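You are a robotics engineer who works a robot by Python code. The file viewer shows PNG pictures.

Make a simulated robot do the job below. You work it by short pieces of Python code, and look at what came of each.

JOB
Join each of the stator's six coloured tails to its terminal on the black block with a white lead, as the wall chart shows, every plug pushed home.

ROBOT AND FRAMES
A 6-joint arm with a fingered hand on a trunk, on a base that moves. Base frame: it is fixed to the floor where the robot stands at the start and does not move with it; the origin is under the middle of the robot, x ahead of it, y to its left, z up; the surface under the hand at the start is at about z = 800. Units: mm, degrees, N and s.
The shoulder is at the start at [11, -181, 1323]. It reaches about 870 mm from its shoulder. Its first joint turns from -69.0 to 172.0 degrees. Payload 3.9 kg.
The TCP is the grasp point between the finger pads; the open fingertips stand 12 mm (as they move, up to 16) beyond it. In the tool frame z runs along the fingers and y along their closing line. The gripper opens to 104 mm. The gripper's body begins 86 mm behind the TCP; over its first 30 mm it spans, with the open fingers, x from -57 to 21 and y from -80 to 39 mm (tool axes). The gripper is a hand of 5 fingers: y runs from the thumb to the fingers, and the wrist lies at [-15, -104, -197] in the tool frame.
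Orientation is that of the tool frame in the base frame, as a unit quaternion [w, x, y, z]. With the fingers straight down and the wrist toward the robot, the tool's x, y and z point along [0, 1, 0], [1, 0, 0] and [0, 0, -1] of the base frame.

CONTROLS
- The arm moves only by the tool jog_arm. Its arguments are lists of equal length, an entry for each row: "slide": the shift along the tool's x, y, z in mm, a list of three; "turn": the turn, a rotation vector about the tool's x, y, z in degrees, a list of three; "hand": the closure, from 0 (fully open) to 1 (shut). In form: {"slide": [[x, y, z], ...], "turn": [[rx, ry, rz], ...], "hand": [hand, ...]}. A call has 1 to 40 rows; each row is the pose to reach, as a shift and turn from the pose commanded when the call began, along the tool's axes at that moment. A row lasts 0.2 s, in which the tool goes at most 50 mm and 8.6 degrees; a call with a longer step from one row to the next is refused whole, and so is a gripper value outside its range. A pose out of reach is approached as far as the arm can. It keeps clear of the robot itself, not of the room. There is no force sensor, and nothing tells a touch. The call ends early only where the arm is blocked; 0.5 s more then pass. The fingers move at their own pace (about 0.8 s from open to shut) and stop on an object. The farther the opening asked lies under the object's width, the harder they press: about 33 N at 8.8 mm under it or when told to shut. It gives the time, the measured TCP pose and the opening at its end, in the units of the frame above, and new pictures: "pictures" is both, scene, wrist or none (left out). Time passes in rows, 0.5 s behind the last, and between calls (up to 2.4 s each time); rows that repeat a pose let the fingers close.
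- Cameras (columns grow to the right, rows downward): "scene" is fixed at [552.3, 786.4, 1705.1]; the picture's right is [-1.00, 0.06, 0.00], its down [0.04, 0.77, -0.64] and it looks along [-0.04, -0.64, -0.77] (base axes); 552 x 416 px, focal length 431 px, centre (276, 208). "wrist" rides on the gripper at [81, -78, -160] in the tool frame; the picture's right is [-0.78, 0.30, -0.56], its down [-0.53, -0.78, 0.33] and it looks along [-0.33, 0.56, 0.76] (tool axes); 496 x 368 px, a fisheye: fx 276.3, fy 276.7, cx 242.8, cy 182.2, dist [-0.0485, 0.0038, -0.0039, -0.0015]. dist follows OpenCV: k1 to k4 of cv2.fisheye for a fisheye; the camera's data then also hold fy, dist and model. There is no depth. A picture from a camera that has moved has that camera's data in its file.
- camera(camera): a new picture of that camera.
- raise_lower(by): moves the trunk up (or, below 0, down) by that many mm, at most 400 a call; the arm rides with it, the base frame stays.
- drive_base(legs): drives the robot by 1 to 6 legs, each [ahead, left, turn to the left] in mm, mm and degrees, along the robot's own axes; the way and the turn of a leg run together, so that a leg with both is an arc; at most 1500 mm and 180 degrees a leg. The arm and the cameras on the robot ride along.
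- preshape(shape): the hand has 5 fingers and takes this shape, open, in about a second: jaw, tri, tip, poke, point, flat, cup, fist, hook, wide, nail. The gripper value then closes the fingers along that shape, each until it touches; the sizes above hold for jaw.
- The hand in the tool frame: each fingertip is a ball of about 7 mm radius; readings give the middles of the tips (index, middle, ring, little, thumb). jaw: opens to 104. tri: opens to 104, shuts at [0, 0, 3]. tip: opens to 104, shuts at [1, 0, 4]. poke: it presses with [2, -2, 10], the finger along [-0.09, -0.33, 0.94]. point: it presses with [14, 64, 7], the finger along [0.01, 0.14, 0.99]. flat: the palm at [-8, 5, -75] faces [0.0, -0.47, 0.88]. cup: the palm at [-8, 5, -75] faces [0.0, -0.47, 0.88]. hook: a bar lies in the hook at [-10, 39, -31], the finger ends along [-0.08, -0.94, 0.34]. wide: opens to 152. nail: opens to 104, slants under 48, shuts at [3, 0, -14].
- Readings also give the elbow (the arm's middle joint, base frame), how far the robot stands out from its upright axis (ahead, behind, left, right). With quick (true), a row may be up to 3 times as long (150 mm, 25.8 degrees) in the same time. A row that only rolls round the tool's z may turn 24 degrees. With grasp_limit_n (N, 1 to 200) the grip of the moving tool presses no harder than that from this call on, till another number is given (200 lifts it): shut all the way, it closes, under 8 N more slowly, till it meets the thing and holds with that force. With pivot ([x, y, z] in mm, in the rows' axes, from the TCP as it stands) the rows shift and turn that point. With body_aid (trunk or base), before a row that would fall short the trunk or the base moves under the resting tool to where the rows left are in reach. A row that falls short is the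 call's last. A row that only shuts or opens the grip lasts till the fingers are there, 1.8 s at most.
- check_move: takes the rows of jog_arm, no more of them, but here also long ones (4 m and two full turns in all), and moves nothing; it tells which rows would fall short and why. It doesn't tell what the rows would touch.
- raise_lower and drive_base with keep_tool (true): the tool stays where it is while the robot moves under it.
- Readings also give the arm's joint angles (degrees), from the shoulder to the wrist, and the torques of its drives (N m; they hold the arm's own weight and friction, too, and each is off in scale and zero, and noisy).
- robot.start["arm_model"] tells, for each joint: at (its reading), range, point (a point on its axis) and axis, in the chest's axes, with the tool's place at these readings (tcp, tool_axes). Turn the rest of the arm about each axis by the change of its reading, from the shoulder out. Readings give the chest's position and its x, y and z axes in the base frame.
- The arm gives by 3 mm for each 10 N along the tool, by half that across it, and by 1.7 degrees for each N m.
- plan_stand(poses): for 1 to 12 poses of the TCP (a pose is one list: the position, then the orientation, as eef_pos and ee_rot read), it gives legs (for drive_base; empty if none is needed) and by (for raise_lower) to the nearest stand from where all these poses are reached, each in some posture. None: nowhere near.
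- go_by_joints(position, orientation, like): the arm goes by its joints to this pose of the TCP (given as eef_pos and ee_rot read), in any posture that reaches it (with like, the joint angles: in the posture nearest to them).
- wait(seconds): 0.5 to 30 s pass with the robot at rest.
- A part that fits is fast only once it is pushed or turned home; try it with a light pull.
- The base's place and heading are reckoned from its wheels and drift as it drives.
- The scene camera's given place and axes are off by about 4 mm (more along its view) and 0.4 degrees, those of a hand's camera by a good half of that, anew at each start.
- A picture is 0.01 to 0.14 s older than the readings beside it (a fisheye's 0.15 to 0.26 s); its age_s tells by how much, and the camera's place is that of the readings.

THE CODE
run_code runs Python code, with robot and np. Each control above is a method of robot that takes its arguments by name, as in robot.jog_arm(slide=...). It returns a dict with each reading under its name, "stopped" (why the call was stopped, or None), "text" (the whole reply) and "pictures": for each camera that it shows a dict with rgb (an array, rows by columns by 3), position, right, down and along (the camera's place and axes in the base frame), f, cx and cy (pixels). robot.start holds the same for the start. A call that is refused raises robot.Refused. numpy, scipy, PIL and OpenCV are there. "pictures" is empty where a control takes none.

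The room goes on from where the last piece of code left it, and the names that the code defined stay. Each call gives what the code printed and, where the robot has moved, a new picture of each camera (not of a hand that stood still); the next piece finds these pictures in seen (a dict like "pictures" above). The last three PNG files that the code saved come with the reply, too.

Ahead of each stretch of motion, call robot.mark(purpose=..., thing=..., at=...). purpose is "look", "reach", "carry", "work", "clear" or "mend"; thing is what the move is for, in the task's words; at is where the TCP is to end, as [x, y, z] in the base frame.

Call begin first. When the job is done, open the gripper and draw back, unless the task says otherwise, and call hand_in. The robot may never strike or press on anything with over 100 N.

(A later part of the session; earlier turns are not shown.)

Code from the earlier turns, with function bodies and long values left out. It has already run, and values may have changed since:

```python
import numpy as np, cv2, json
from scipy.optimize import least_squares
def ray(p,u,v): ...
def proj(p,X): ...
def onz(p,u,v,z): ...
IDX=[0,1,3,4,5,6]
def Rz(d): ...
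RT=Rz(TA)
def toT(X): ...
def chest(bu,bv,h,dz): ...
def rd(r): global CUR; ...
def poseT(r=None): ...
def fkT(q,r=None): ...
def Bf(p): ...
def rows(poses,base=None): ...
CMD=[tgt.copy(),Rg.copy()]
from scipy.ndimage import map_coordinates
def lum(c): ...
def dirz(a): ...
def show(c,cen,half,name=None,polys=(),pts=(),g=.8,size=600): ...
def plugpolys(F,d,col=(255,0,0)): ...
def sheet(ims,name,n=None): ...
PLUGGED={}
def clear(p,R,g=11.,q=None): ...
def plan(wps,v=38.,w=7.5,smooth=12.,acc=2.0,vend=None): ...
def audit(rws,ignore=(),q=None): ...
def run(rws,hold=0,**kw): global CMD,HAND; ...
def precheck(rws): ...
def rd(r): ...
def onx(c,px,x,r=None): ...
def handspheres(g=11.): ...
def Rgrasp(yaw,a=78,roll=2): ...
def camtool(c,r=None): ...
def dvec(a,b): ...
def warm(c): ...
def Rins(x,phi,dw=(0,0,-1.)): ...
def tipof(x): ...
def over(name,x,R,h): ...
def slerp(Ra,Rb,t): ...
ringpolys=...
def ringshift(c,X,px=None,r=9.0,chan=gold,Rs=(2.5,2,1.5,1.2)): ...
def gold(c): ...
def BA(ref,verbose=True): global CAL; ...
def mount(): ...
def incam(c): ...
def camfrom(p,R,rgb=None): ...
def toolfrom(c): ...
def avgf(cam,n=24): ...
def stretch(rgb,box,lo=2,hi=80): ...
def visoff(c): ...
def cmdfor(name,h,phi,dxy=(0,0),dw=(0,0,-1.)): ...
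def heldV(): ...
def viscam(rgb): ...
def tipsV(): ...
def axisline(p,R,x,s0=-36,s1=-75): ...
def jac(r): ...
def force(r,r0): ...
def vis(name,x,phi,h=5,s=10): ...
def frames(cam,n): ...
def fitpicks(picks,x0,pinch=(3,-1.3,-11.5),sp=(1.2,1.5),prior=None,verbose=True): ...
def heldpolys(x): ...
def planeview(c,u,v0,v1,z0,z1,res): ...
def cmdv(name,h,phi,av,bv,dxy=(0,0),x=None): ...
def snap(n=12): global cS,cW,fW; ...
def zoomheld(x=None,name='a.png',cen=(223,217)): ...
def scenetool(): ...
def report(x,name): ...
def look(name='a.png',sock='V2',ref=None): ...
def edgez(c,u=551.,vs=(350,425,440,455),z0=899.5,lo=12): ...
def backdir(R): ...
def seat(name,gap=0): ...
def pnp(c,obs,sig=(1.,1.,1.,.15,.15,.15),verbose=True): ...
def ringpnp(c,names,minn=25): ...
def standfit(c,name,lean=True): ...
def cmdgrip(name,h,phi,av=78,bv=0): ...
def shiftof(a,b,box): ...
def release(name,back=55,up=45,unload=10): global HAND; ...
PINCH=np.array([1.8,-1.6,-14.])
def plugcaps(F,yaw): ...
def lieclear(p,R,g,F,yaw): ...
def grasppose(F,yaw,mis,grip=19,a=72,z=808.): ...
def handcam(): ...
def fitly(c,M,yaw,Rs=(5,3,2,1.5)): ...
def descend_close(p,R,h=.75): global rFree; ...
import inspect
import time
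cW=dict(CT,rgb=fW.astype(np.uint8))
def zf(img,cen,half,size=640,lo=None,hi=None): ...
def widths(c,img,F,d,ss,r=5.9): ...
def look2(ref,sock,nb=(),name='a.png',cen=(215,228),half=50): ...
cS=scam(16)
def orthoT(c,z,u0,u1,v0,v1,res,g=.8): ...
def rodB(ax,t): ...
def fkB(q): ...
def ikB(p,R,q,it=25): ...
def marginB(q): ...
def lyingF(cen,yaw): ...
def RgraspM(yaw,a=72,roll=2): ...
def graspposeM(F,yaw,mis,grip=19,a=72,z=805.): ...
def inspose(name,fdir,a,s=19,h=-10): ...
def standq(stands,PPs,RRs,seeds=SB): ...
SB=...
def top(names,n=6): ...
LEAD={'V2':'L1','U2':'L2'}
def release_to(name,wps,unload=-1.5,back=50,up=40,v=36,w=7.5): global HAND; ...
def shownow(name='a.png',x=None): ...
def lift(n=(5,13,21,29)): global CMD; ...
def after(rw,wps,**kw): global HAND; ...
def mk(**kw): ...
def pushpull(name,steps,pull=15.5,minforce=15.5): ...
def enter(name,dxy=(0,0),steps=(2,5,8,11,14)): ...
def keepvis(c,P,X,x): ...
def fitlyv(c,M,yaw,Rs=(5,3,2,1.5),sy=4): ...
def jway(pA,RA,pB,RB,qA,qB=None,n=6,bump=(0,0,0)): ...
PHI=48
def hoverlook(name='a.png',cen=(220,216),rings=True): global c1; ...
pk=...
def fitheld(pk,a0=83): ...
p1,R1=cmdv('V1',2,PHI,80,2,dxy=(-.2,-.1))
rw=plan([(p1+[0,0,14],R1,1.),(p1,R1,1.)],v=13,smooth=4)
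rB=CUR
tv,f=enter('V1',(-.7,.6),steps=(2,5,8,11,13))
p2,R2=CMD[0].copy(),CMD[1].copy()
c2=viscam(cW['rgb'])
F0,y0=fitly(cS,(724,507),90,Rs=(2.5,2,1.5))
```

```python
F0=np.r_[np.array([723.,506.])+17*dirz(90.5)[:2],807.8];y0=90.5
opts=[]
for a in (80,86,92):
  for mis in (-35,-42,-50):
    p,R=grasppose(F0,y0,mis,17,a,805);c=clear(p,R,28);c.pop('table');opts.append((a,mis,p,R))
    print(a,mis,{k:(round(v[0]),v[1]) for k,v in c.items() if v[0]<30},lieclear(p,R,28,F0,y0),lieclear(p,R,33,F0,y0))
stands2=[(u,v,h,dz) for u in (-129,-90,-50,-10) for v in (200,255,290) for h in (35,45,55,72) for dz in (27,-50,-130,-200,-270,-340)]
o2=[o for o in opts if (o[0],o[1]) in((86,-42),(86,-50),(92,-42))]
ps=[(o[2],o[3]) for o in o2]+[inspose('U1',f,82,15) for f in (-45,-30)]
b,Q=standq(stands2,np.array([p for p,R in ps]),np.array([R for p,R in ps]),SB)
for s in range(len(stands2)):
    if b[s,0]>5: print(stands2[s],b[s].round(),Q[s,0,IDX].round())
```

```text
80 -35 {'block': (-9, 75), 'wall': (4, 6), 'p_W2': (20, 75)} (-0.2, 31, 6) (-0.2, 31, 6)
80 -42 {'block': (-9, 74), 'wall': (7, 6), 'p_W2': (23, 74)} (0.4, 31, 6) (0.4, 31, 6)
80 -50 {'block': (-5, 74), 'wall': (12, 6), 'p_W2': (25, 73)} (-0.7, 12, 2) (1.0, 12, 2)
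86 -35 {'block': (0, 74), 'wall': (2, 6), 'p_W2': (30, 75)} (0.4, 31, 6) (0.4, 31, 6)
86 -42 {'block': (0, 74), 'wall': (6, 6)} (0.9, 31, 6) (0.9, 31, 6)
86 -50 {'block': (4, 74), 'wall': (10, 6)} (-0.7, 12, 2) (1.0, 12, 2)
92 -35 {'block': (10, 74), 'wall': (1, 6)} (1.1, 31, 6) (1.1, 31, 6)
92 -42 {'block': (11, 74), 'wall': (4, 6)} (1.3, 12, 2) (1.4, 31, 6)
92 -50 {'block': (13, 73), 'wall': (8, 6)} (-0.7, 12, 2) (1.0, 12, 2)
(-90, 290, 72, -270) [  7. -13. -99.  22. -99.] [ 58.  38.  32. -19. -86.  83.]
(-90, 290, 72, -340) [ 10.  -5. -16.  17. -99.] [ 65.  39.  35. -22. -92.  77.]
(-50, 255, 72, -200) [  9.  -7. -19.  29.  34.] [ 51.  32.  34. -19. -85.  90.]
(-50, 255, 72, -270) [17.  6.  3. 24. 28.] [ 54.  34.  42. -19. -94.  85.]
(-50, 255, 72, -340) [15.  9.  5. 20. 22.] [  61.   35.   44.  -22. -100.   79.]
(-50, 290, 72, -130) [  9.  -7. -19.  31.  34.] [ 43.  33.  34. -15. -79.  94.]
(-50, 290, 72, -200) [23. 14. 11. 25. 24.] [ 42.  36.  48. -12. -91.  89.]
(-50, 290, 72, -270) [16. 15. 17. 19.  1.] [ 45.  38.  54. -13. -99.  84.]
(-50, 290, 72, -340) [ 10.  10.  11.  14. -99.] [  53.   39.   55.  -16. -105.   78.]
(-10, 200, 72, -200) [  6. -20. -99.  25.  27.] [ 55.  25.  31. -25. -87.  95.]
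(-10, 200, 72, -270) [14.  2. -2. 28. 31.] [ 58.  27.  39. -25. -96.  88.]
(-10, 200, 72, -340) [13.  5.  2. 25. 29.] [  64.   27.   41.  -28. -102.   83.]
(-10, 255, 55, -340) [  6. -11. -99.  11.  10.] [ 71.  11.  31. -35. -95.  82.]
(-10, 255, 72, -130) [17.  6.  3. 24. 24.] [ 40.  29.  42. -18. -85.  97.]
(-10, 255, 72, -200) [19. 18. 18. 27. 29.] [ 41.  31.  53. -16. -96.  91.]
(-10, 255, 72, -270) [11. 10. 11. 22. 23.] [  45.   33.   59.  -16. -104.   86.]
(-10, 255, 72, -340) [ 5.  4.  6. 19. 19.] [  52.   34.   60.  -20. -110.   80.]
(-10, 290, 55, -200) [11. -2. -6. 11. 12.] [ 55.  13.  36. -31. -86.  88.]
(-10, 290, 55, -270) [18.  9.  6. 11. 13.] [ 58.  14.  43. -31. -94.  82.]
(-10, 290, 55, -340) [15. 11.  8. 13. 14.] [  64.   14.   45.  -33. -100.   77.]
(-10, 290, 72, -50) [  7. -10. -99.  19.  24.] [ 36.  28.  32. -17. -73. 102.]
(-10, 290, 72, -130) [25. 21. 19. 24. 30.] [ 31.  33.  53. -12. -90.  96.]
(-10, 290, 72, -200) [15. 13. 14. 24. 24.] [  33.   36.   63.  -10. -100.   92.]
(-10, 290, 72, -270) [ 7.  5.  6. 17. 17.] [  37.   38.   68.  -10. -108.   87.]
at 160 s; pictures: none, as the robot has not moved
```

```python
FR={}
for k,(cen,yaw) in dict(R1=((503,66),-90),R2=((467,127),-118),R3=((466,171),-135),R4=((398,105),-142),R5=((355,208),-168)).items():
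    print(k,end=' ');FR[k]=fitly(cS,cen,yaw,Rs=(2.5,2,1.5))
for a in (78,86,92):
    o=[]
    for mis in (-25,-35,-45):
        p,R=grasppose(*FR['R3'],mis,17,a,805);c=clear(p,R,28);c.pop('table');kk=min(c,key=lambda n:c[n][0]);o.append((mis,kk,round(c[kk][0]),c[kk][1]))
    print('XR3',a,o)
for mis in (0,10,20,30):
    p,R=graspposeM(*FR['R2'],mis,18,74,805);c=clear(p,R,26);c.pop('table');kk=min(c,key=lambda n:c[n][0]);print('MR2',mis,kk,round(c[kk][0]),lieclear(p,R,26,*FR['R3']),lieclear(p,R,26,*FR['R1']))
def up(pr,z): return (pr[0]+[0,0,z],pr[1])
G={}
def addg(k,alts): G[k]=alts   # alts: list of lists of poses, all poses of one list needed
addg('hang',[[(np.array([450,550,1290.]),Rins(np.r_[0,0,0,a,0],f+90)),(np.array([480,410,1130.]),Rins(np.r_[0,0,0,70,0],f+90))] for f in (-30,-5) for a in (50,80)])
addg('U1',[[inspose('U1',f,82,15),inspose('U1',f,78,15,50)] for f in (-45,-32)])
addg('T0',[[grasppose(lyingF((450,535),90),90,m,17,74,805),up(grasppose(lyingF((450,535),90),90,m,17,74,805),100)] for m in (0,20)])
addg('Xred',[[inspose('red',f,80,16),inspose('red',f,78,16,40)] for f in (-40,-15,10)])
addg('MR4',[[graspposeM(*FR['R4'],m,18,74,805),up(graspposeM(*FR['R4'],m,18,74,805),80),graspposeM(lyingF((320,320),-170),-170,m+10,18,74,805)] for m in (0,25)])
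addg('XR4',[[grasppose(*FR['R4'],m,18,74,805),up(grasppose(*FR['R4'],m,18,74,805),80),grasppose(lyingF((320,320),180),180,m,18,74,805)] for m in (0,-25)])
addg('MR2',[[graspposeM(*FR['R2'],m,18,74,805),up(graspposeM(*FR['R2'],m,18,74,805),120)] for m in (15,)])
addg('Mgreen',[[inspose('green',f,-75),inspose('green',f,-75,19,35)] for f in (62,75)])
addg('XR3',[[grasppose(*FR['R3'],m,17,88,805),up(grasppose(*FR['R3'],m,17,88,805),80)] for m in (-40,)])
addg('Xpurple',[[inspose('purple',f,80,16),inspose('purple',f,78,16,40)] for f in (-15,10,30)])
addg('XR5',[[grasppose(*FR['R5'],m,17,74,805),up(grasppose(*FR['R5'],m,17,74,805),80)] for m in (0,-25)])
addg('Xyellow',[[inspose('yellow',f,80,16),inspose('yellow',f,78,16,40)] for f in (0,15,30)])
addg('Xblue',[[inspose('blue',f,80,16),inspose('blue',f,78,16,40)] for f in (-10,15,35)])
addg('MR1',[[graspposeM(*FR['R1'],m,18,74,805),up(graspposeM(*FR['R1'],m,18,74,805),120)] for m in (0,)])
addg('Mpink',[[inspose('pink',f,-75),inspose('pink',f,-75,19,35)] for f in (10,30,55)])
def search(G,stands):
    L=[(g,j,p,R) for g in G for j,al in enumerate(G[g]) for p,R in al]
    b,Q=standq(stands,np.array([l[2] for l in L]),np.array([l[3] for l in L]),SB)
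    return np.array([np.max([b[:,[i for i,l in enumerate(L) if l[0]==g and l[1]==j]].min(1) for j in range(len(G[g]))],0) for g in G]).T
stands=[(u,v,h,dz) for u in (-200,-140,-80,-20) for v in (60,130,200,270) for h in (20,30,40,50,60,72) for dz in (27,-80)]
t=time.time();GB=search(G,stands);gs=list(G);print(time.time()-t,gs)
top(['hang','U1','T0','Xred']);top(gs[6:]);top(gs[3:4]+gs[6:]);top(gs[:4]+gs[6:]);top(['XR4']+gs[6:]);top(['MR4']+gs[6:])
```

```text
R1 lying [503.8  68.6 -91.3] 0.51 [32]
R2 lying [ 468.6  128.5 -120.4] 0.48 [29]
R3 lying [ 467.4  172.1 -139.2] 0.62 [36]
R4 lying [ 398.9  106.3 -142.2] 0.51 [36]
R5 lying [ 355.   209.5 -162.8] 0.5 [39]
XR3 78 [(-25, 'stator', -8, 74), (-35, 'stator', -6, 73), (-45, 'stator', -8, 72)]
XR3 86 [(-25, 'stator', 4, 74), (-35, 'stator', 5, 72), (-45, 'stator', 2, 72)]
XR3 92 [(-25, 'stator', 15, 74), (-35, 'stator', 14, 72), (-45, 'stator', 11, 72)]
MR2 0 stator 34 (-0.4, 14, 0) (14.5, 2, 8)
MR2 10 stator 33 (5.4, 14, 0) (20.1, 2, 8)
MR2 20 stator 32 (10.2, 13, 0) (26.2, 2, 8)
MR2 30 stator 29 (14.8, 13, 0) (28.4, 39, 8)
5.985529661178589 ['hang', 'U1', 'T0', 'Xred', 'MR4', 'XR4', 'MR2', 'Mgreen', 'XR3', 'Xpurple', 'XR5', 'Xyellow', 'Xblue', 'MR1', 'Mpink']
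['hang', 'U1', 'T0', 'Xred']
   (-140, 200, 60, -80) [18 26 21 20]
   (-140, 270, 60, 27) [17 17 23 17]
   (-80, 60, 72, -80) [21 16 20 25]
   (-200, 270, 50, -80) [17 16 22 31]
   (-140, 200, 50, -80) [12 17 12 39]
   (-200, 200, 60, -80) [24 10 27 23]
['MR2', 'Mgreen', 'XR3', 'Xpurple', 'XR5', 'Xyellow', 'Xblue', 'MR1', 'Mpink']
   (-200, 130, 40, -80) [20 31 24 38 26 34 38 28 37]
   (-200, 200, 40, -80) [18 31 27 35 25 20 35 30 27]
   (-140, 270, 30, -80) [17 34 23 38 28 21 30 29 30]
   (-200, 60, 50, -80) [15 32 32 41 33 27 33 23 30]
   (-140, 130, 40, -80) [14 39 28 35 28 31 37 21 32]
   (-140, 200, 30, -80) [14 38 20 31 20 37 37 25 31]
['Xred', 'MR2', 'Mgreen', 'XR3', 'Xpurple', 'XR5', 'Xyellow', 'Xblue', 'MR1', 'Mpink']
   (-200, 130, 40, -80) [31 20 31 24 38 26 34 38 28 37]
   (-200, 200, 40, -80) [35 18 31 27 35 25 20 35 30 27]
   (-140, 270, 30, -80) [36 17 34 23 38 28 21 30 29 30]
   (-200, 60, 50, -80) [36 15 32 32 41 33 27 33 23 30]
   (-140, 130, 40, -80) [40 14 39 28 35 28 31 37 21 32]
   (-140, 200, 30, -80) [38 14 38 20 31 20 37 37 25 31]
['hang', 'U1', 'T0', 'Xred', 'MR2', 'Mgreen', 'XR3', 'Xpurple', 'XR5', 'Xyellow', 'Xblue', 'MR1', 'Mpink']
   (-140, 200, 40, -80) [ 0  0  4 34 11 27 22 33 19 13 31 24 24]
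   (-200, 270, 40, -80) [13  0 14 36 19 22 20 39 14  4 27 17 15]
   (-140, 270, 30, -80) [-5  6 -2 36 17 34 23 38 28 21 30 29 30]
   (-140, 270, 20, -80) [-17 -17  -9  34  12  36  15  29  11  38  34  23  28]
   (-20, 60, 50, -80) [-18  -7  -4  33   1  26  24  27  19  21  16   6  18]
   (-80, 130, 40, -80) [-19 -11  -4  37  10  37  32  33  23  29  25  15  24]
['XR4', 'MR2', 'Mgreen', 'XR3', 'Xpurple', 'XR5', 'Xyellow', 'Xblue', 'MR1', 'Mpink']
   (-200, 60, 50, -80) [21 15 32 32 41 33 27 33 23 30]
   (-140, 130, 40, -80) [12 14 39 28 35 28 31 37 21 32]
   (-140, 200, 40, -80) [12 11 27 22 33 19 13 31 24 24]
   (-200, 200, 40, -80) [11 18 31 27 35 25 20 35 30 27]
   (-200, 130, 50, -80) [11 12 24 20 37 20 11 36 24 16]
   (-200, 130, 40, -80) [10 20 31 24 38 26 34 38 28 37]
['MR4', 'MR2', 'Mgreen', 'XR3', 'Xpurple', 'XR5', 'Xyellow', 'Xblue', 'MR1', 'Mpink']
   (-200, 130, 50, -80) [ 4 12 24 20 37 20 11 36 24 16]
   (-200, 270, 40, -80) [ 4 19 22 20 39 14  4 27 17 15]
   (-140, 200, 40, 27) [ 2 21 35 26 39 34 27 29 28  2]
   (-200, 130, 40, -80) [ 1 20 31 24 38 26 34 38 28 37]
   (-200, 200, 40, -80) [ 1 18 31 27 35 25 20 35 30 27]
   (-140, 60, 50, -80) [ 0  9 32 28 37 33 24 33 16 27]
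at 160 s; pictures: none, as the robot has not moved
```

```python
def fakecur(s):
    cp,cR=chest(*s);return {'chest position':RT@cp,'chest axes':(RT@cR).T}
def atstand(s,fn):
    global CUR
    sv=CUR;CUR=dict(CUR,**fakecur(s))
    try: return fn()
    finally: CUR=sv
p0g,R0g=grasppose(F0,y0,-45,17,88,805)
st=[(u,v,h,dz) for u in (-20,20) for v in (280,) for h in (48,55,62,72) for dz in (-80,-130,-180,-230,-280)]
b,Q=standq(st,np.array([p0g,p0g+[-10,10,100]]),np.array([R0g,R0g]),SB)
for i,s in enumerate(st):
    if b[i,0]>0:
        c=atstand(s,lambda:clear(p0g,R0g,28,Q[i,0]));el=atstand(s,lambda:fkT(Q[i,0])[2][2])
        print(s,b[i].round(),Q[i,0,IDX].round(),'elbow',el,{k:(round(v[0]),v[1]) for k,v in c.items() if v[0]<40 and k!='table'})
stands=[(u,v,h,dz) for u in (-240,-200,-160) for v in (160,200,240,280) for h in (36,42,48,54) for dz in (-30,-80,-130)]
GB=search(G,stands);top([g for g in gs if g!='MR4'],10)
```

```text
(-20, 280, 55, -280) [0. 3.] [ 68.  13.  25. -34. -90.  87.] elbow [374.9 395.1 953.2] {'block': (5, 74), 'wall': (7, 6), 'p_W2': (37, 74)}
(-20, 280, 62, -180) [ 4. 16.] [ 56.  20.  29. -28. -85.  93.] elbow [375.4 391.2 994. ] {'block': (5, 74), 'wall': (7, 6), 'p_W2': (37, 74)}
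(-20, 280, 62, -230) [12. 12.] [ 56.  21.  37. -27. -92.  88.] elbow [379.5 388.7 947.1] {'block': (5, 74), 'wall': (7, 6), 'p_W2': (37, 74)}
(-20, 280, 62, -280) [16.  9.] [ 59.  21.  41. -28. -98.  84.] elbow [385.2 392.1 911.2] {'block': (5, 74), 'wall': (7, 6), 'p_W2': (37, 74)}
(-20, 280, 72, -130) [14. 13.] [ 41.  31.  39. -16. -87.  97.] elbow [383.9 378.  998.7] {'block': (5, 74), 'wall': (7, 6), 'p_W2': (37, 74)}
(-20, 280, 72, -180) [20.  8.] [ 40.  33.  49. -14. -95.  93.] elbow [392.1 369.4 952. ] {'block': (5, 74), 'wall': (7, 6), 'p_W2': (37, 74)}
(-20, 280, 72, -230) [14.  4.] [  42.   35.   54.  -14. -101.   89.] elbow [400.8 369.3 913.1] {'block': (5, 74), 'wall': (7, 6), 'p_W2': (37, 74)}
(-20, 280, 72, -280) [9. 1.] [  46.   36.   57.  -15. -106.   85.] elbow [408.8 375.4 879.6] {'block': (5, 74), 'wall': (7, 6), 'p_W2': (37, 74)}
(20, 280, 48, -230) [ 2. 10.] [ 64.   3.  27. -38. -89.  91.] elbow [382.  383.3 973.5] {'block': (5, 74), 'wall': (7, 6), 'p_W2': (37, 74)}
(20, 280, 48, -280) [7. 9.] [ 65.   3.  32. -38. -94.  86.] elbow [385.  385.9 934.1] {'block': (5, 74), 'wall': (7, 6), 'p_W2': (37, 74)}
(20, 280, 55, -180) [11. 13.] [ 54.  10.  36. -33. -89.  92.] elbow [384.5 379.3 975.8] {'block': (5, 74), 'wall': (7, 6), 'p_W2': (37, 74)}
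(20, 280, 55, -230) [17.  9.] [ 55.  10.  42. -33. -96.  88.] elbow [388.6 380.8 932.9] {'block': (5, 74), 'wall': (7, 6), 'p_W2': (37, 74)}
(20, 280, 55, -280) [14.  6.] [  58.   11.   46.  -34. -101.   83.] elbow [394.7 386.1 898.2] {'block': (5, 74), 'wall': (7, 6), 'p_W2': (37, 74)}
(20, 280, 62, -130) [15. 13.] [ 45.  17.  40. -27. -88.  96.] elbow [388.8 373.  992.7] {'block': (5, 74), 'wall': (7, 6), 'p_W2': (37, 74)}
(20, 280, 62, -180) [20.  8.] [ 46.  18.  48. -26. -95.  91.] elbow [393.9 370.4 945.6] {'block': (5, 74), 'wall': (7, 6), 'p_W2': (37, 74)}
(20, 280, 62, -230) [13.  4.] [  48.   19.   54.  -27. -102.   87.] elbow [401.  373.6 906.3] {'block': (5, 74), 'wall': (7, 6), 'p_W2': (37, 74)}
(20, 280, 62, -280) [8. 1.] [  51.   20.   57.  -28. -107.   83.] elbow [408.9 381.  873.1] {'block': (5, 74), 'wall': (7, 6), 'p_W2': (37, 74)}
(20, 280, 72, -80) [21. 11.] [ 33.  27.  46. -16. -87. 102.] elbow [ 399.9  360.3 1013.2] {'block': (5, 74), 'wall': (7, 6), 'p_W2': (37, 74)}
(20, 280, 72, -130) [19.  5.] [ 32.  30.  56. -14. -96.  99.] elbow [409.  349.2 965.4] {'block': (5, 74), 'wall': (7, 6), 'p_W2': (37, 74)}
(20, 280, 72, -180) [12. -0.] [  33.   32.   63.  -13. -103.   95.] elbow [419.4 346.2 924. ] {'block': (5, 74), 'wall': (7, 6), 'p_W2': (37, 74)}
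(20, 280, 72, -230) [ 6. -4.] [  35.   34.   68.  -13. -109.   92.] elbow [429.9 349.6 887. ] {'block': (-5, 88), 'wall': (7, 6), 'p_W2': (37, 74)}
(20, 280, 72, -280) [ 0. -7.] [  39.   35.   70.  -14. -115.   87.] elbow [439.5 358.7 853.9] {'block': (-11, 88), 'wall': (7, 6), 'p_W2': (37, 74)}
['hang', 'U1', 'T0', 'Xred', 'XR4', 'MR2', 'Mgreen', 'XR3', 'Xpurple', 'XR5', 'Xyellow', 'Xblue', 'MR1', 'Mpink']
   (-160, 280, 36, -80) [ 5 13  6 39 14 16 23 21 35 14  6 32 20 20]
   (-160, 240, 36, -130) [ 4 11  5 37 13  9 26 23 31 15 11 34 22 33]
   (-200, 280, 36, -130) [11  9 12 40  3 14 25 20 38 12 12 31 22 29]
   (-200, 240, 42, -130) [14  6 15 35  8 10 19 16 38 14  2 25 11 21]
   (-200, 280, 42, -80) [16  6 16 31 10 19 17 15 33 17  2 18  4 12]
   (-160, 280, 36, -130) [ 6 12  6 38  8  9 20 16 37 14  2 28 12 26]
   (-160, 240, 36, -80) [ 2  0  4 35 13 16 29 27 33 22 16 34 29 25]
   (-160, 200, 42, -130) [ 7  9  8 40  4  5 20 15 34 18  0 33 19 27]
   (-160, 280, 36, -30) [ 4 -2  6 37 14 24 27 26 32 20 13 34 27 12]
   (-160, 200, 36, -130) [ 0 -2  4 36 11 10 33 22 40 26 22 30 19 30]
at 160 s; pictures: none, as the robot has not moved
```

```python
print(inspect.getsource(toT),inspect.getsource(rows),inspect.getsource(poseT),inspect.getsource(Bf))
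def basepose(r=None):
    x,y,h=(r or CUR)['robot x, y, heading'];p=toT([x,y,0]);return np.array([p[0],p[1],h+11.7])
print(basepose())
S1=(5,280,72,-95)
b,Q=standq([S1],np.array([p0g,p0g+[-20,35,80]]),np.array([R0g,R0g]),SB);print(b,Q[0][:,IDX])
for fd in (-45,-30,-15):
    b,Q=standq([S1,(-185,275,72,-95)],np.array([[690,585,1150.],[500,580,1150.],[500,500,1060],inspose('U1',-42,82,15)[0]]),np.array([Rins(np.r_[0,0,0,72,0],fd+90)]*3+[inspose('U1',-42,82,15)[1]]),SB);print(fd,b.round().tolist(),Q[0,0,IDX].round(),Q[1,1,IDX].round())
pre=p0g+[-22,35,85];bp=basepose();pA=pre-[S1[0]-bp[0],S1[1]-bp[1],-122];print(pre,pA)
R0=CMD[1].copy()
rw=plan([(np.array([535,490,1000.]),slerp(R0,R0g,.5),.74),(pA,R0g,.71)],v=38,w=8,smooth=20);audit(rw);precheck(rw)
```

```text
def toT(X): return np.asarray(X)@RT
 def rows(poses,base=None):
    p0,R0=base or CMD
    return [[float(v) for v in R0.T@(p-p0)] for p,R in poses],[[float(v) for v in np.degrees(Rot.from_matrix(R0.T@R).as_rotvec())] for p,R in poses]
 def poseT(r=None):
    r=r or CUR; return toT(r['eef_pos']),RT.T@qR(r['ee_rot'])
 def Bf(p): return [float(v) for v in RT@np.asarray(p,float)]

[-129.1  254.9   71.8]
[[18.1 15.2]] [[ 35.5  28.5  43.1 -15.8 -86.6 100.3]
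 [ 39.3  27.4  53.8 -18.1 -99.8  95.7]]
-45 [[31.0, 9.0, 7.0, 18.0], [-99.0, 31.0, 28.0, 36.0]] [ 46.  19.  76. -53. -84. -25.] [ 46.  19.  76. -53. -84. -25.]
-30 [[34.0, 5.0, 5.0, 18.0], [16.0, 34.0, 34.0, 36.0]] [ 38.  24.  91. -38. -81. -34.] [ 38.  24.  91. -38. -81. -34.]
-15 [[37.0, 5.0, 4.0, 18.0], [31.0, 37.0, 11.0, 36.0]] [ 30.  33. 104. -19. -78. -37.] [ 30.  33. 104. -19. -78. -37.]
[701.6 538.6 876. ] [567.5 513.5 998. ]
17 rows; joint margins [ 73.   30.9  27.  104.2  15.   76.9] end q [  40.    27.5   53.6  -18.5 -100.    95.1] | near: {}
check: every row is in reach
at 160 s; pictures: scene, wrist
```

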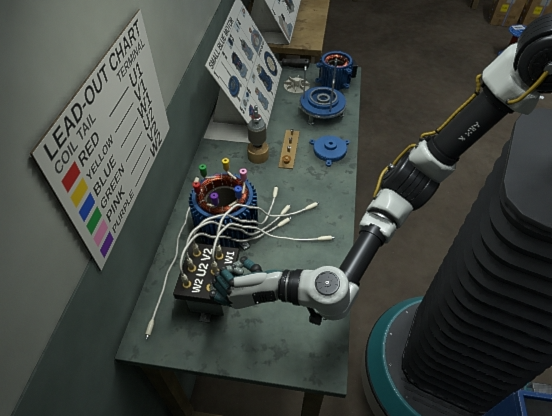

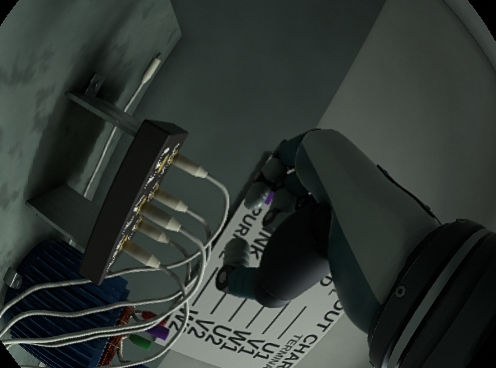

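```python
robot.mark(purpose='reach',thing='white lead by the wall, left plug (for U1)',at=Bf(p0g))
run(rw)
def resync(r,e0):
    global CMD
    rd(r);p,R=poseT();CMD=[p-e0[0],e0[1].T@R];print('base',basepose(),'chest',toT(r['chest position']),np.array(r['chest axes'])[2],'stopped',r['stopped'])
def err(): p,R=poseT();return p-CMD[0],np.eye(3)
def drive_to(u,v,h,**kw):
    bp=basepose();d=Rz(bp[2]).T@[u-bp[0],v-bp[1],0];assert abs(h-bp[2])<1 or np.linalg.norm(d)<1
    e=err();resync(robot.drive_base(legs=[[float(d[0]),float(d[1]),float(h-bp[2]) if abs(h-bp[2])>=1 else 0.]],**kw),e)
drive_to(5,280,71.8)
print(CUR['text'][:200])
snap(8);cv_=camfrom(*poseT(),cW['rgb'])
sheet([show(cv_,(248,184),184,polys=plugpolys(F0,dirz(y0))+sum([seat(k,.5) for k in PLUGGED],[])+ringpolys(['U1']),size=900,g=.7)],'a.png')
```

```text
t 164.5 T [566.9 513.1 997.8] gap 28.8 q [  39.1   27.4   55.9  -18.4 -101.3   95.1] stop None
   meas-cmd [-0.6 -0.4 -0.2] rot [ 0.1 -0.1  0. ] tips [2.1, 22.2, -14.4] [2.2, -21.5, -15.3] tau [15.9  9.4  7.4 -1.3 -0.3 -0.1]
t 166.5 T [697.4 541.1 997.7] gap 28.8 q [  39.    27.4   56.1  -18.4 -101.5   95.1] stop None
base [  3.4 279.4  72.1] chest [  -2.7  249.4 1349.4] [ 0. -0.  1.] stopped None
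time: 166.5
eef_pos: [792.6, 388.4, 997.7]
ee_rot: [0.01, 0.956, 0.294, 0.023]
finger_gap: 28.8
shape: nail
fingertips: [[2.1, 22.2, -14.4], [-8.5, -4.4, -47.1], [-25.3, -7.2, -54.9], [-35.5, -8.1, -6
at 166 s; pictures: scene, wrist, a.png
```

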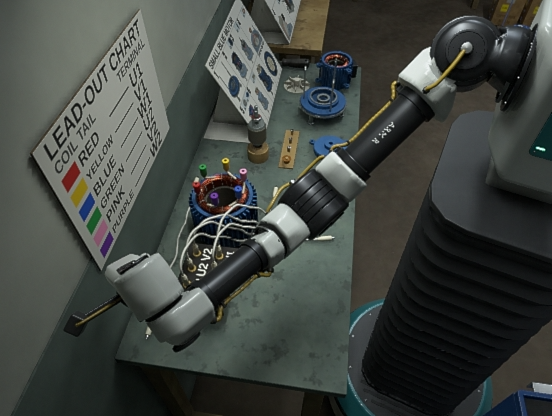

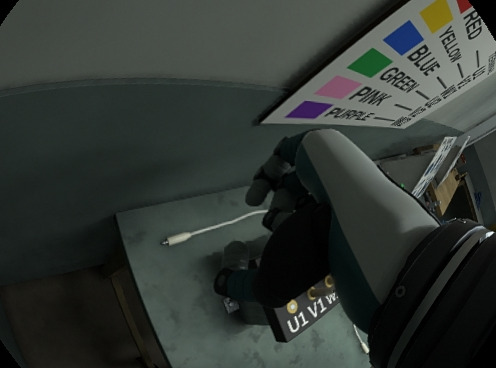

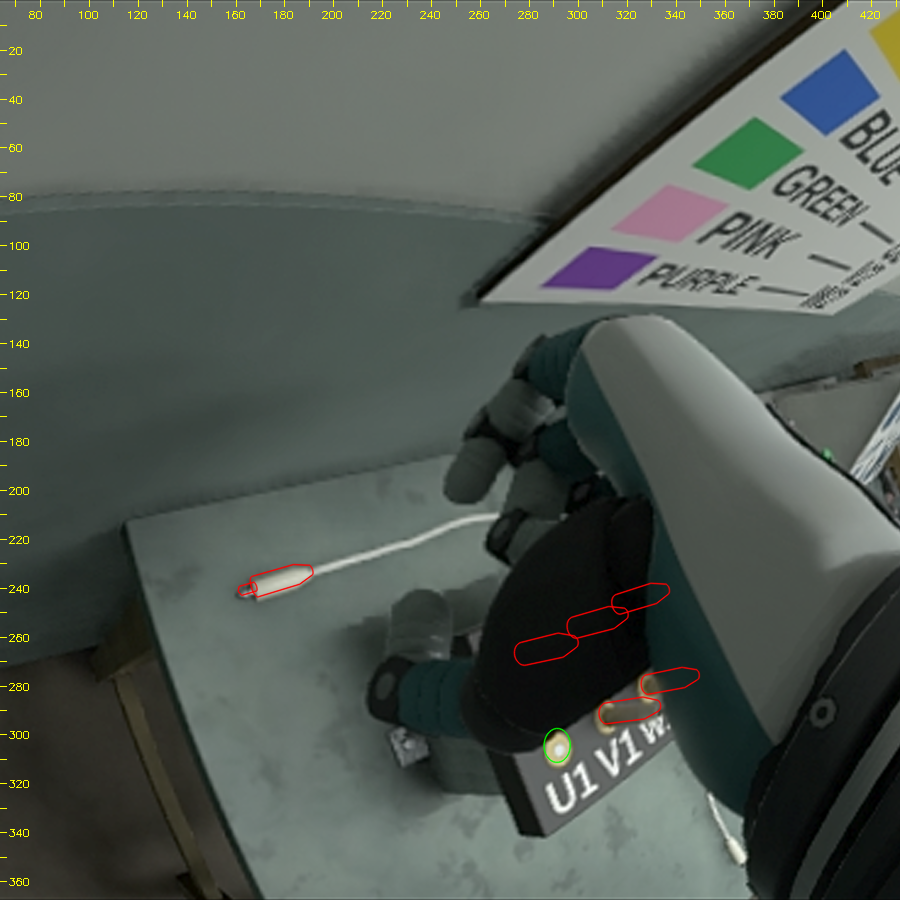

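```python
Fh,yh=fitlyv(cv_,(723,506),90.5,sy=20)
L=lum(cv_)
for px in (125,150,175,200,225,240):
    y=int(213-(px-116)*.208);ys=np.arange(y-7,y+7,.1);v=map_coordinates(L,[ys,np.full_like(ys,px)],order=3);e=ys[5+np.argmax(v[10:]-v[:-10])];print(px,round(e,1),onz(cv_,px,e,801))
print('ring',onz(cv_,*ringshift(cv_,CAL['pts']['U1'],r=8.3,Rs=(4,3,2,1.5))[0],900.6),'corners',onz(cv_,287,341,900.3),onz(cv_,272,309,900.3))
e=err();robot.mark(purpose='reach',thing='white lead by the wall, left plug (for U1)',at=Bf(p0g))
resync(robot.raise_lower(by=-122),e)
ch=handcam();Fh,yh=fitlyv(ch,Fh[:2]-17*dirz(yh)[:2],yh,sy=20)
sheet([show(ch,(248,184),184,polys=plugpolys(Fh,dirz(yh))+ringpolys(['U1']),size=900,g=.7)],'a.png')
```

```text
lying [720.9 506.1  91.9] 0.38 [70]
125 210.5 [776.2 568.  801. ]
150 205.0 [776.3 530.1 801. ]
175 200.3 [775.3 490.4 801. ]
200 195.2 [774.8 447.5 801. ]
225 189.7 [774.8 399.8 801. ]
240 186.9 [773.9 368.7 801. ]
ring [587.1 440.  900.6] corners [550.1 466.7 900.3] [598.3 469.5 900.3]
t 168.6 T [697.8 541.6 878.3] gap 28.8 q [  38.7   28.7   60.7  -16.6 -103.6   94.9] stop None
base [  3.2 279.4  72.1] chest [   0.8  260.9 1228.9] [0. 0. 1.] stopped None
lying [722.8 505.9  92. ] 0.31 [84]
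at 169 s; pictures: scene, wrist, a.png
```

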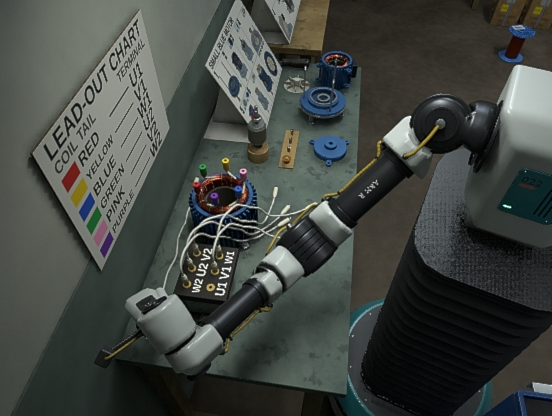

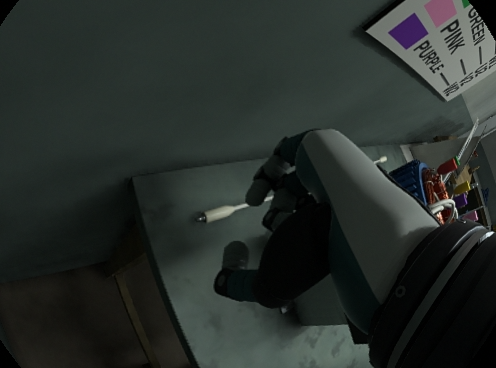

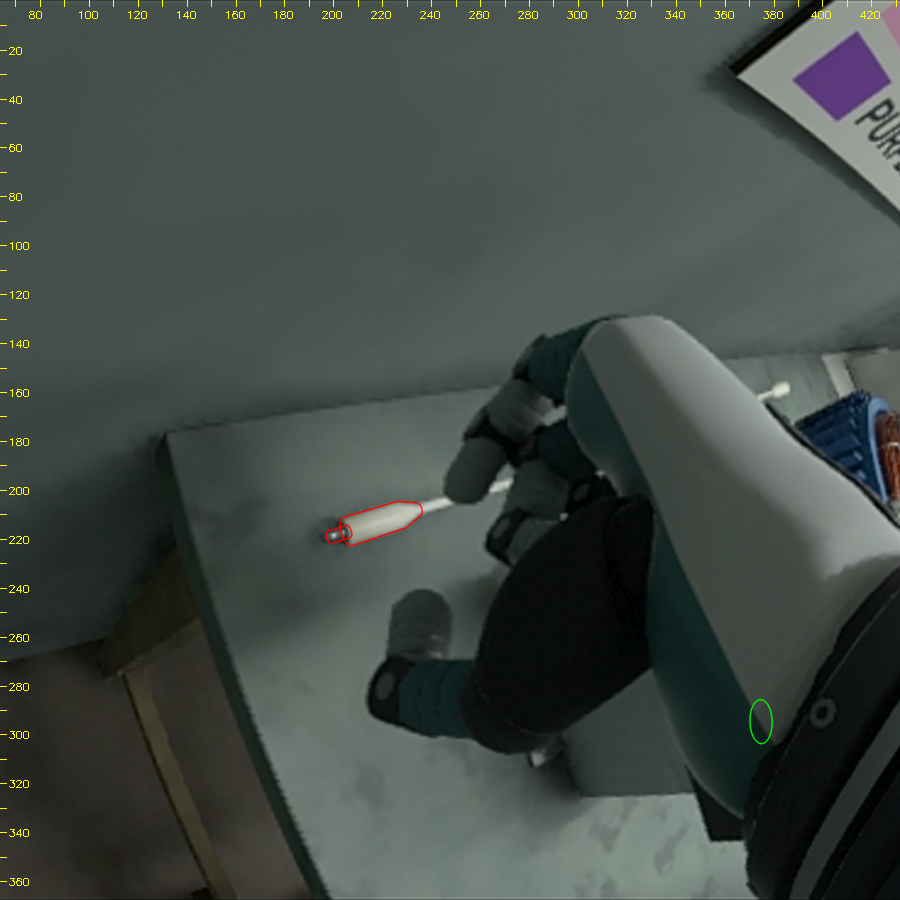

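```python
pg,Rg=grasppose(Fh,yh,-44,17.5,89,805);ph=pg+[0,0,20]
rw=plan([(ph+[-2,4,22],Rg,.72),(ph,Rg,.72)],v=22,smooth=8);audit(rw)
print({k:(round(v[0],1),v[1]) for k,v in clear(pg,Rg,29).items() if v[0]<30})
if precheck(rw):
    run(rw);ch=handcam();Fh,yh=fitlyv(ch,Fh[:2]-17*dirz(yh)[:2],yh,sy=20)
    sheet([show(ch,(260,215),100,polys=plugpolys(Fh,dirz(yh)),size=800,g=.6),show(cS,(150,320),50,size=800)],'a.png')
```

```text
6 rows; joint margins [100.1  40.4  27.1 148.   13.3  75.9] end q [ 34.1  31.3  52.1 -12.6 -91.1  96.1] | near: {'wall': (5.2, 'row5', 's6'), 'block': (13.9, 'row5', 's74'), 'table': (17.3, 'row5', 's12')}
{'table': (-2.7, 12), 'block': (5.1, 74), 'wall': (5.2, 6)}
check: every row is in reach
t 170.1 T [721.5 500.9 808.4] gap 28.8 q [ 33.5  31.1  53.6 -12.9 -92.5  96.3] stop None
   meas-cmd [-1.8 -1.9 -2.6] rot [-0.2  0.3 -0.2] tips [2.1, 22.2, -14.4] [2.2, -21.5, -15.3] tau [14.4 10.7  6.6 -1.4 -0.2  0. ]
lying [725.7 508.5  91.7] 0.66 [108]
at 170 s; pictures: scene, wrist, a.png
```

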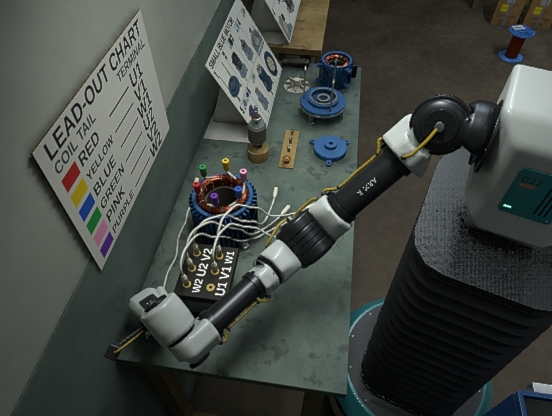

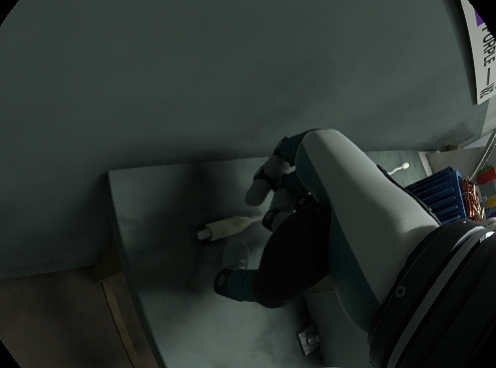

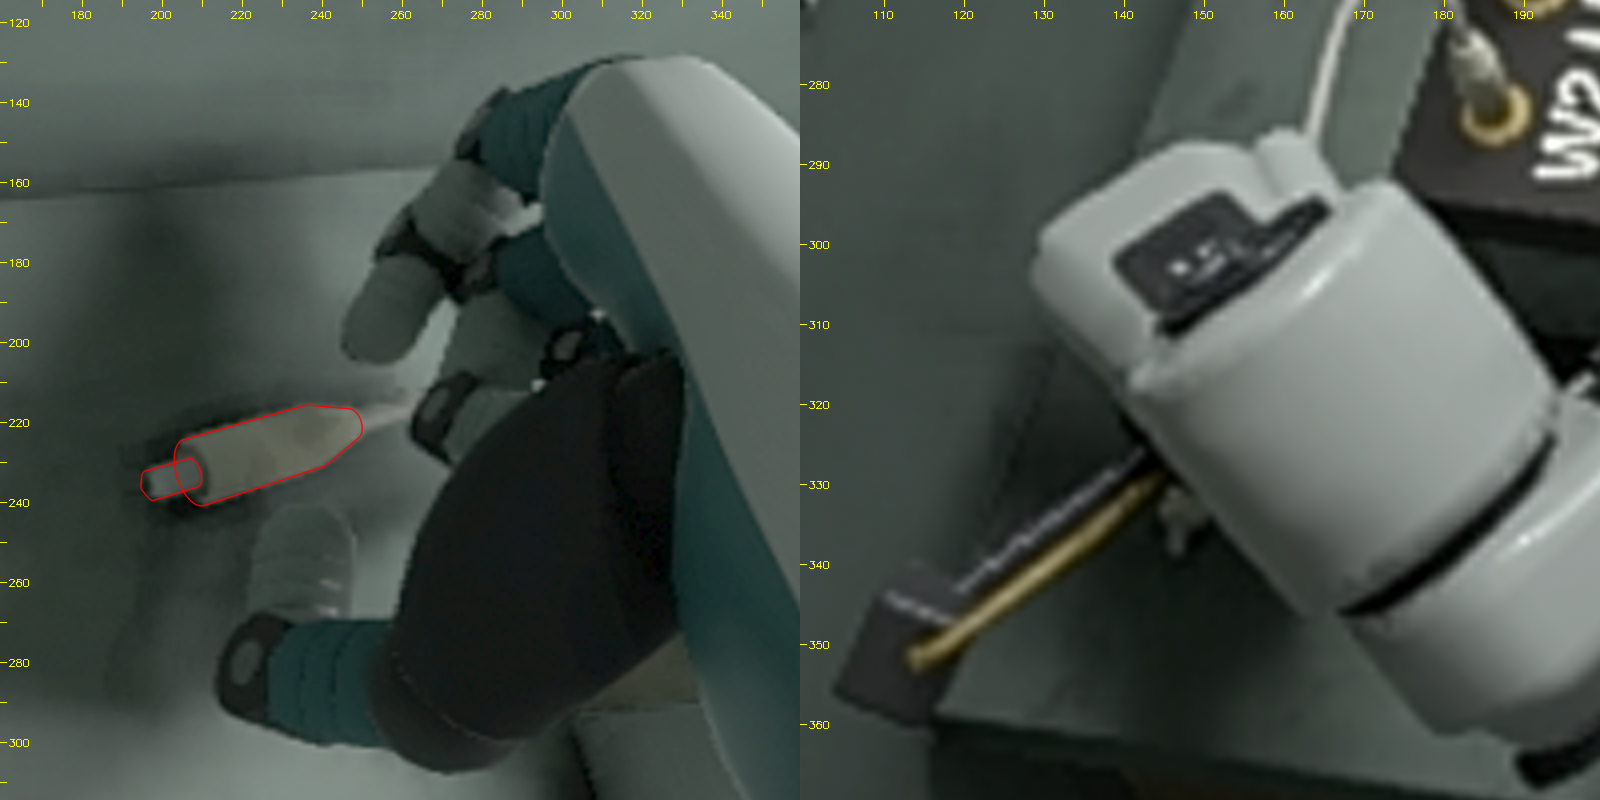

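```python
CMD[0]=CMD[0]+[-1.8,-1.5,-3.]
ch=camfrom(CMD[0],CMD[1],cW['rgb']);Fh,yh=fitlyv(ch,(723.5,508),91.7,sy=20)
pg,Rg=grasppose(Fh,yh,-44,17.5,89,805);print(pg,{k:(round(v[0],1),v[1]) for k,v in clear(pg,Rg,29).items() if v[0]<30})
robot.mark(purpose='reach',thing='white lead by the wall, left plug (for U1)',at=Bf(pg))
descend_close(pg,Rg,h=.72);snap(8)
shownow(x=np.array([19,-2.5,-9,89,-10.]))
```

```text
lying [723.6 508.9  91.8] 0.59 [111]
[724.1 505.8 791. ] {'table': (-2.7, 12), 'block': (7.9, 74), 'wall': (4.5, 6)}
t 172.5 T [725.1 507.  792.3] gap 13.4 q [ 35.7  29.9  47.4 -14.5 -88.2  97.3] stop None
   meas-cmd [0.9 1.1 1.3] rot [-0.2  0.1 -0.1] tips [3.2, 12.1, -14.0] [1.8, -14.9, -15.8] tau [12.9  9.7  5.9 -0.9 -0.2 -0. ]
force (2.9, array([-0.2,  0.1,  3. ]))
at 173 s; pictures: scene, wrist, a.png
```

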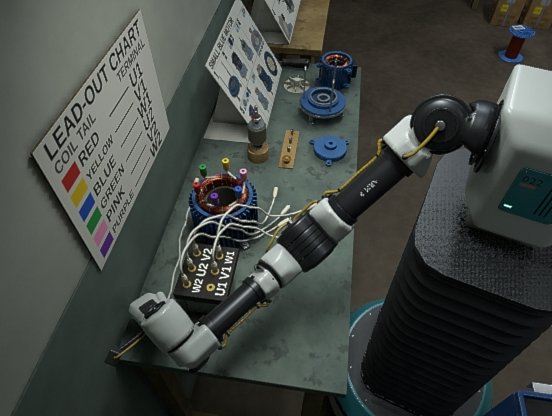

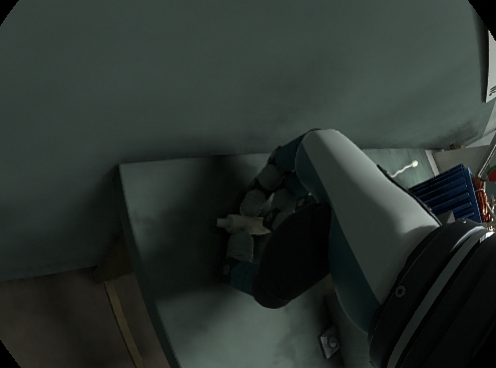

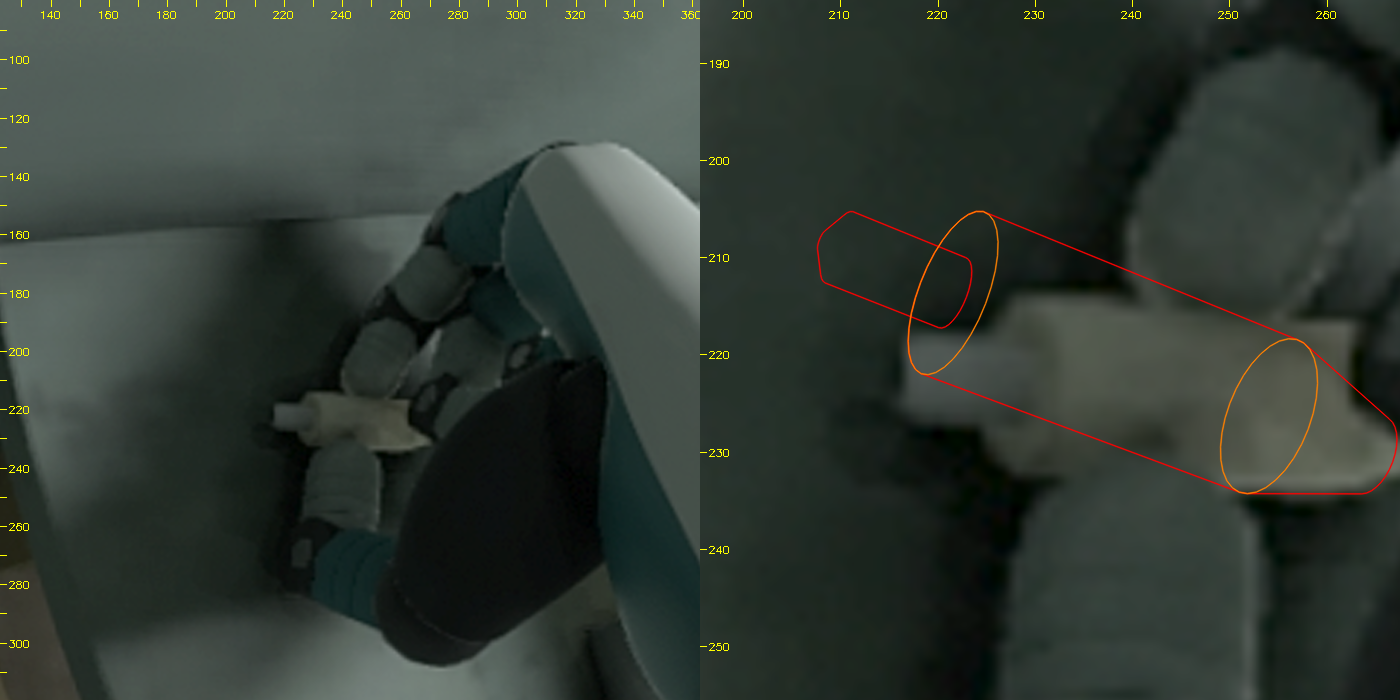

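```python
p0,R0=CMD[0].copy(),CMD[1].copy();pin_=p0+R0@PINCH
R1=Rgrasp(62,82,2);p1=pin_+[-14,30,.5]-R1@PINCH
print({k:(round(v[0],1),v[1]) for k,v in clear(p1,R1,26).items() if v[0]<40})
rw=plan([(p0+[-3,8,2.5],slerp(R0,R1,.1),1.),(p1+[0,0,2],R1,1.)],v=14,w=5,smooth=4)+[(p1+[0,0,1],R1,1.),(p1+[0,0,1],R1,.76)];audit(rw)
robot.mark(purpose='mend',thing='white lead by the wall: grip its plug further back',at=Bf(p1))
run(rw,grasp_limit_n=12)
ch=handcam();Fh,yh=fitlyv(ch,(p1+R1@PINCH)[:2]-7*dirz(75)[:2],75,sy=30,Rs=(7,5,3,2,1.5))
sheet([show(ch,(245,220),45,polys=plugpolys(Fh,dirz(yh)),size=800,g=.6)],'a.png')
```

```text
{'table': (-2.2, 0), 'block': (11.7, 73), 'wall': (14.4, 6)}
8 rows; joint margins [ 91.6  41.4  22.2 149.7  28.1  74.7] end q [ 25.6  30.1  62.2 -11.6 -80.4  93. ] | near: {'table': (-1.9, 'row0', 's0'), 'wall': (8.8, 'row0', 's6'), 'block': (9.2, 'row0', 's74')}
t 175.4 T [712.4 538.1 792.9] gap 30.6 q [ 25.6  30.2  63.2 -11.6 -81.5  92.8] stop None
   meas-cmd [0.8 0.6 0.4] rot [-0.1  0.1  0. ] tips [1.8, 19.3, -12.5] [1.4, -25.2, -16.4] tau [11.8  9.7  6.3 -1.1 -0.1 -0.1]
lying [706.2 537.2  74.8] 0.59 [58]
at 175 s; pictures: scene, wrist, a.png
```

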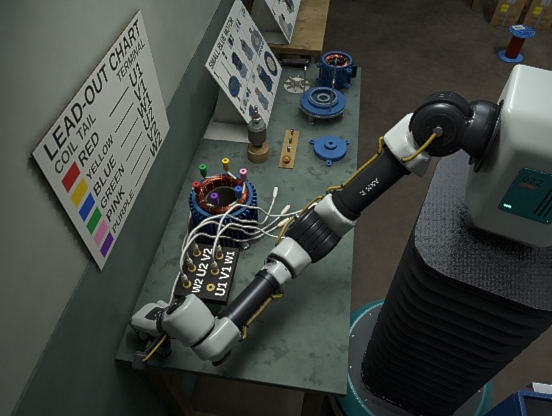

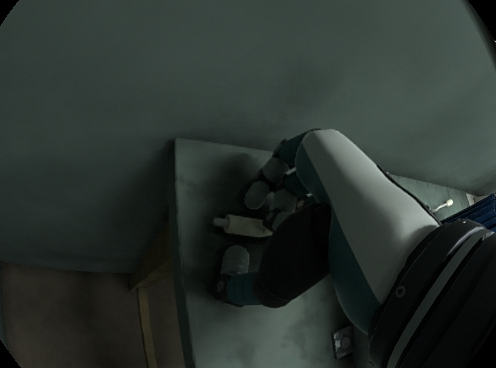

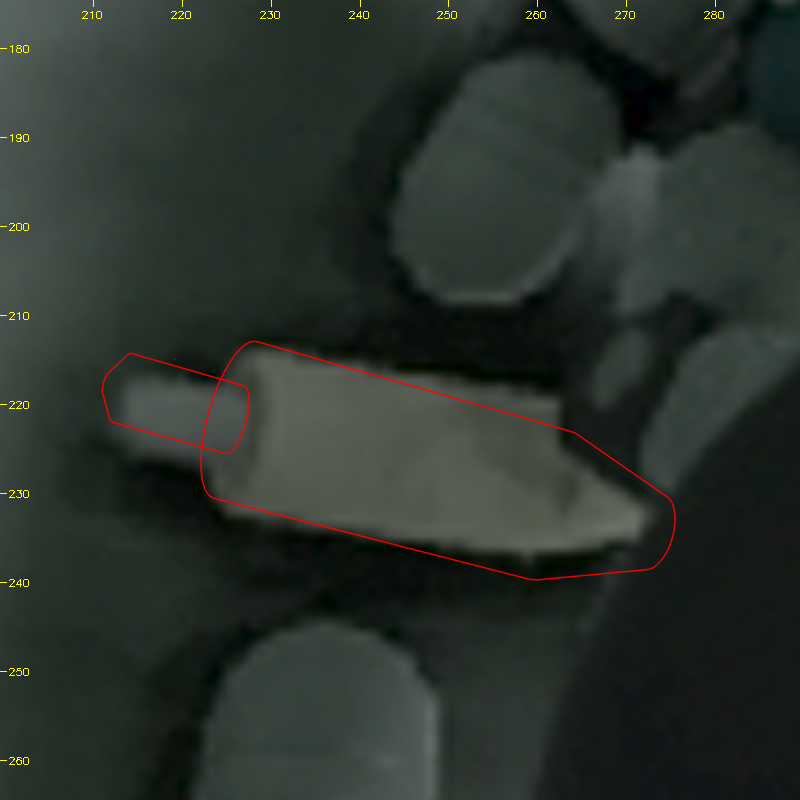

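```python
z=CAL['zp']
def rs(x):
    F=np.r_[x[:2],z]+17*dirz(x[2]);d=dirz(x[2]);o=[]
    for px in [(232,213.8),(245,216),(260,218.3),(232,233),(245,235),(256,236.6)]:
        oo,rr=ray(ch,*px);n=np.cross(rr,d);n/=np.linalg.norm(n);o.append(abs((F-oo)@n)-5.9)
    return np.r_[o,(proj(ch,F)-[226.3,222.8])/1.5,(proj(ch,F+10*d)-[213,221])/2]
xx=least_squares(rs,[706,537,78]);print(xx.x,xx.fun);yh=xx.x[2];Fh=np.r_[xx.x[:2],z]+17*dirz(yh)
pg,Rg=grasppose(Fh,yh,-13,18.5,81,805);print(pg,CMD[0],{k:(round(v[0],1),v[1]) for k,v in clear(pg,Rg,29).items() if v[0]<30})
p0,R0=CMD[0].copy(),CMD[1].copy()
robot.mark(purpose='mend',thing='white lead by the wall: grip its plug further back',at=Bf(pg))
run([((p0+pg)/2+[0,0,2],slerp(R0,Rg,.5),.76),(pg+[0,0,2],Rg,.76),(pg,Rg,.76),(pg,Rg,.76),(pg,Rg,1.)],hold=1,grasp_limit_n=5);snap(8)
shownow(x=np.array([19,-2.5,-7.5,81,-5.]))
```

```text
[707.4 536.2  81.7] [ 0.4  0.4  0.4  0.2  0.3  0.5  0.3  0.  -0.4 -0.2]
[709.3 534.3 791. ] [711.6 537.6 792.5] {'table': (-2.7, 12), 'block': (3.3, 74), 'wall': (14.1, 6)}
t 178.1 T [710.3 534.5 793. ] gap 6.6 q [ 20.3  32.4  69.4  -7.9 -78.   89.6] stop None
   meas-cmd [1.  0.2 2. ] rot [ 0.2 -0.2  0.1] tips [4.2, 9.6, -14.2] [3.0, -12.7, -14.9] tau [10.3 10.6  5.9 -1.1 -0.1 -0. ]
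at 178 s; pictures: scene, wrist, a.png
```

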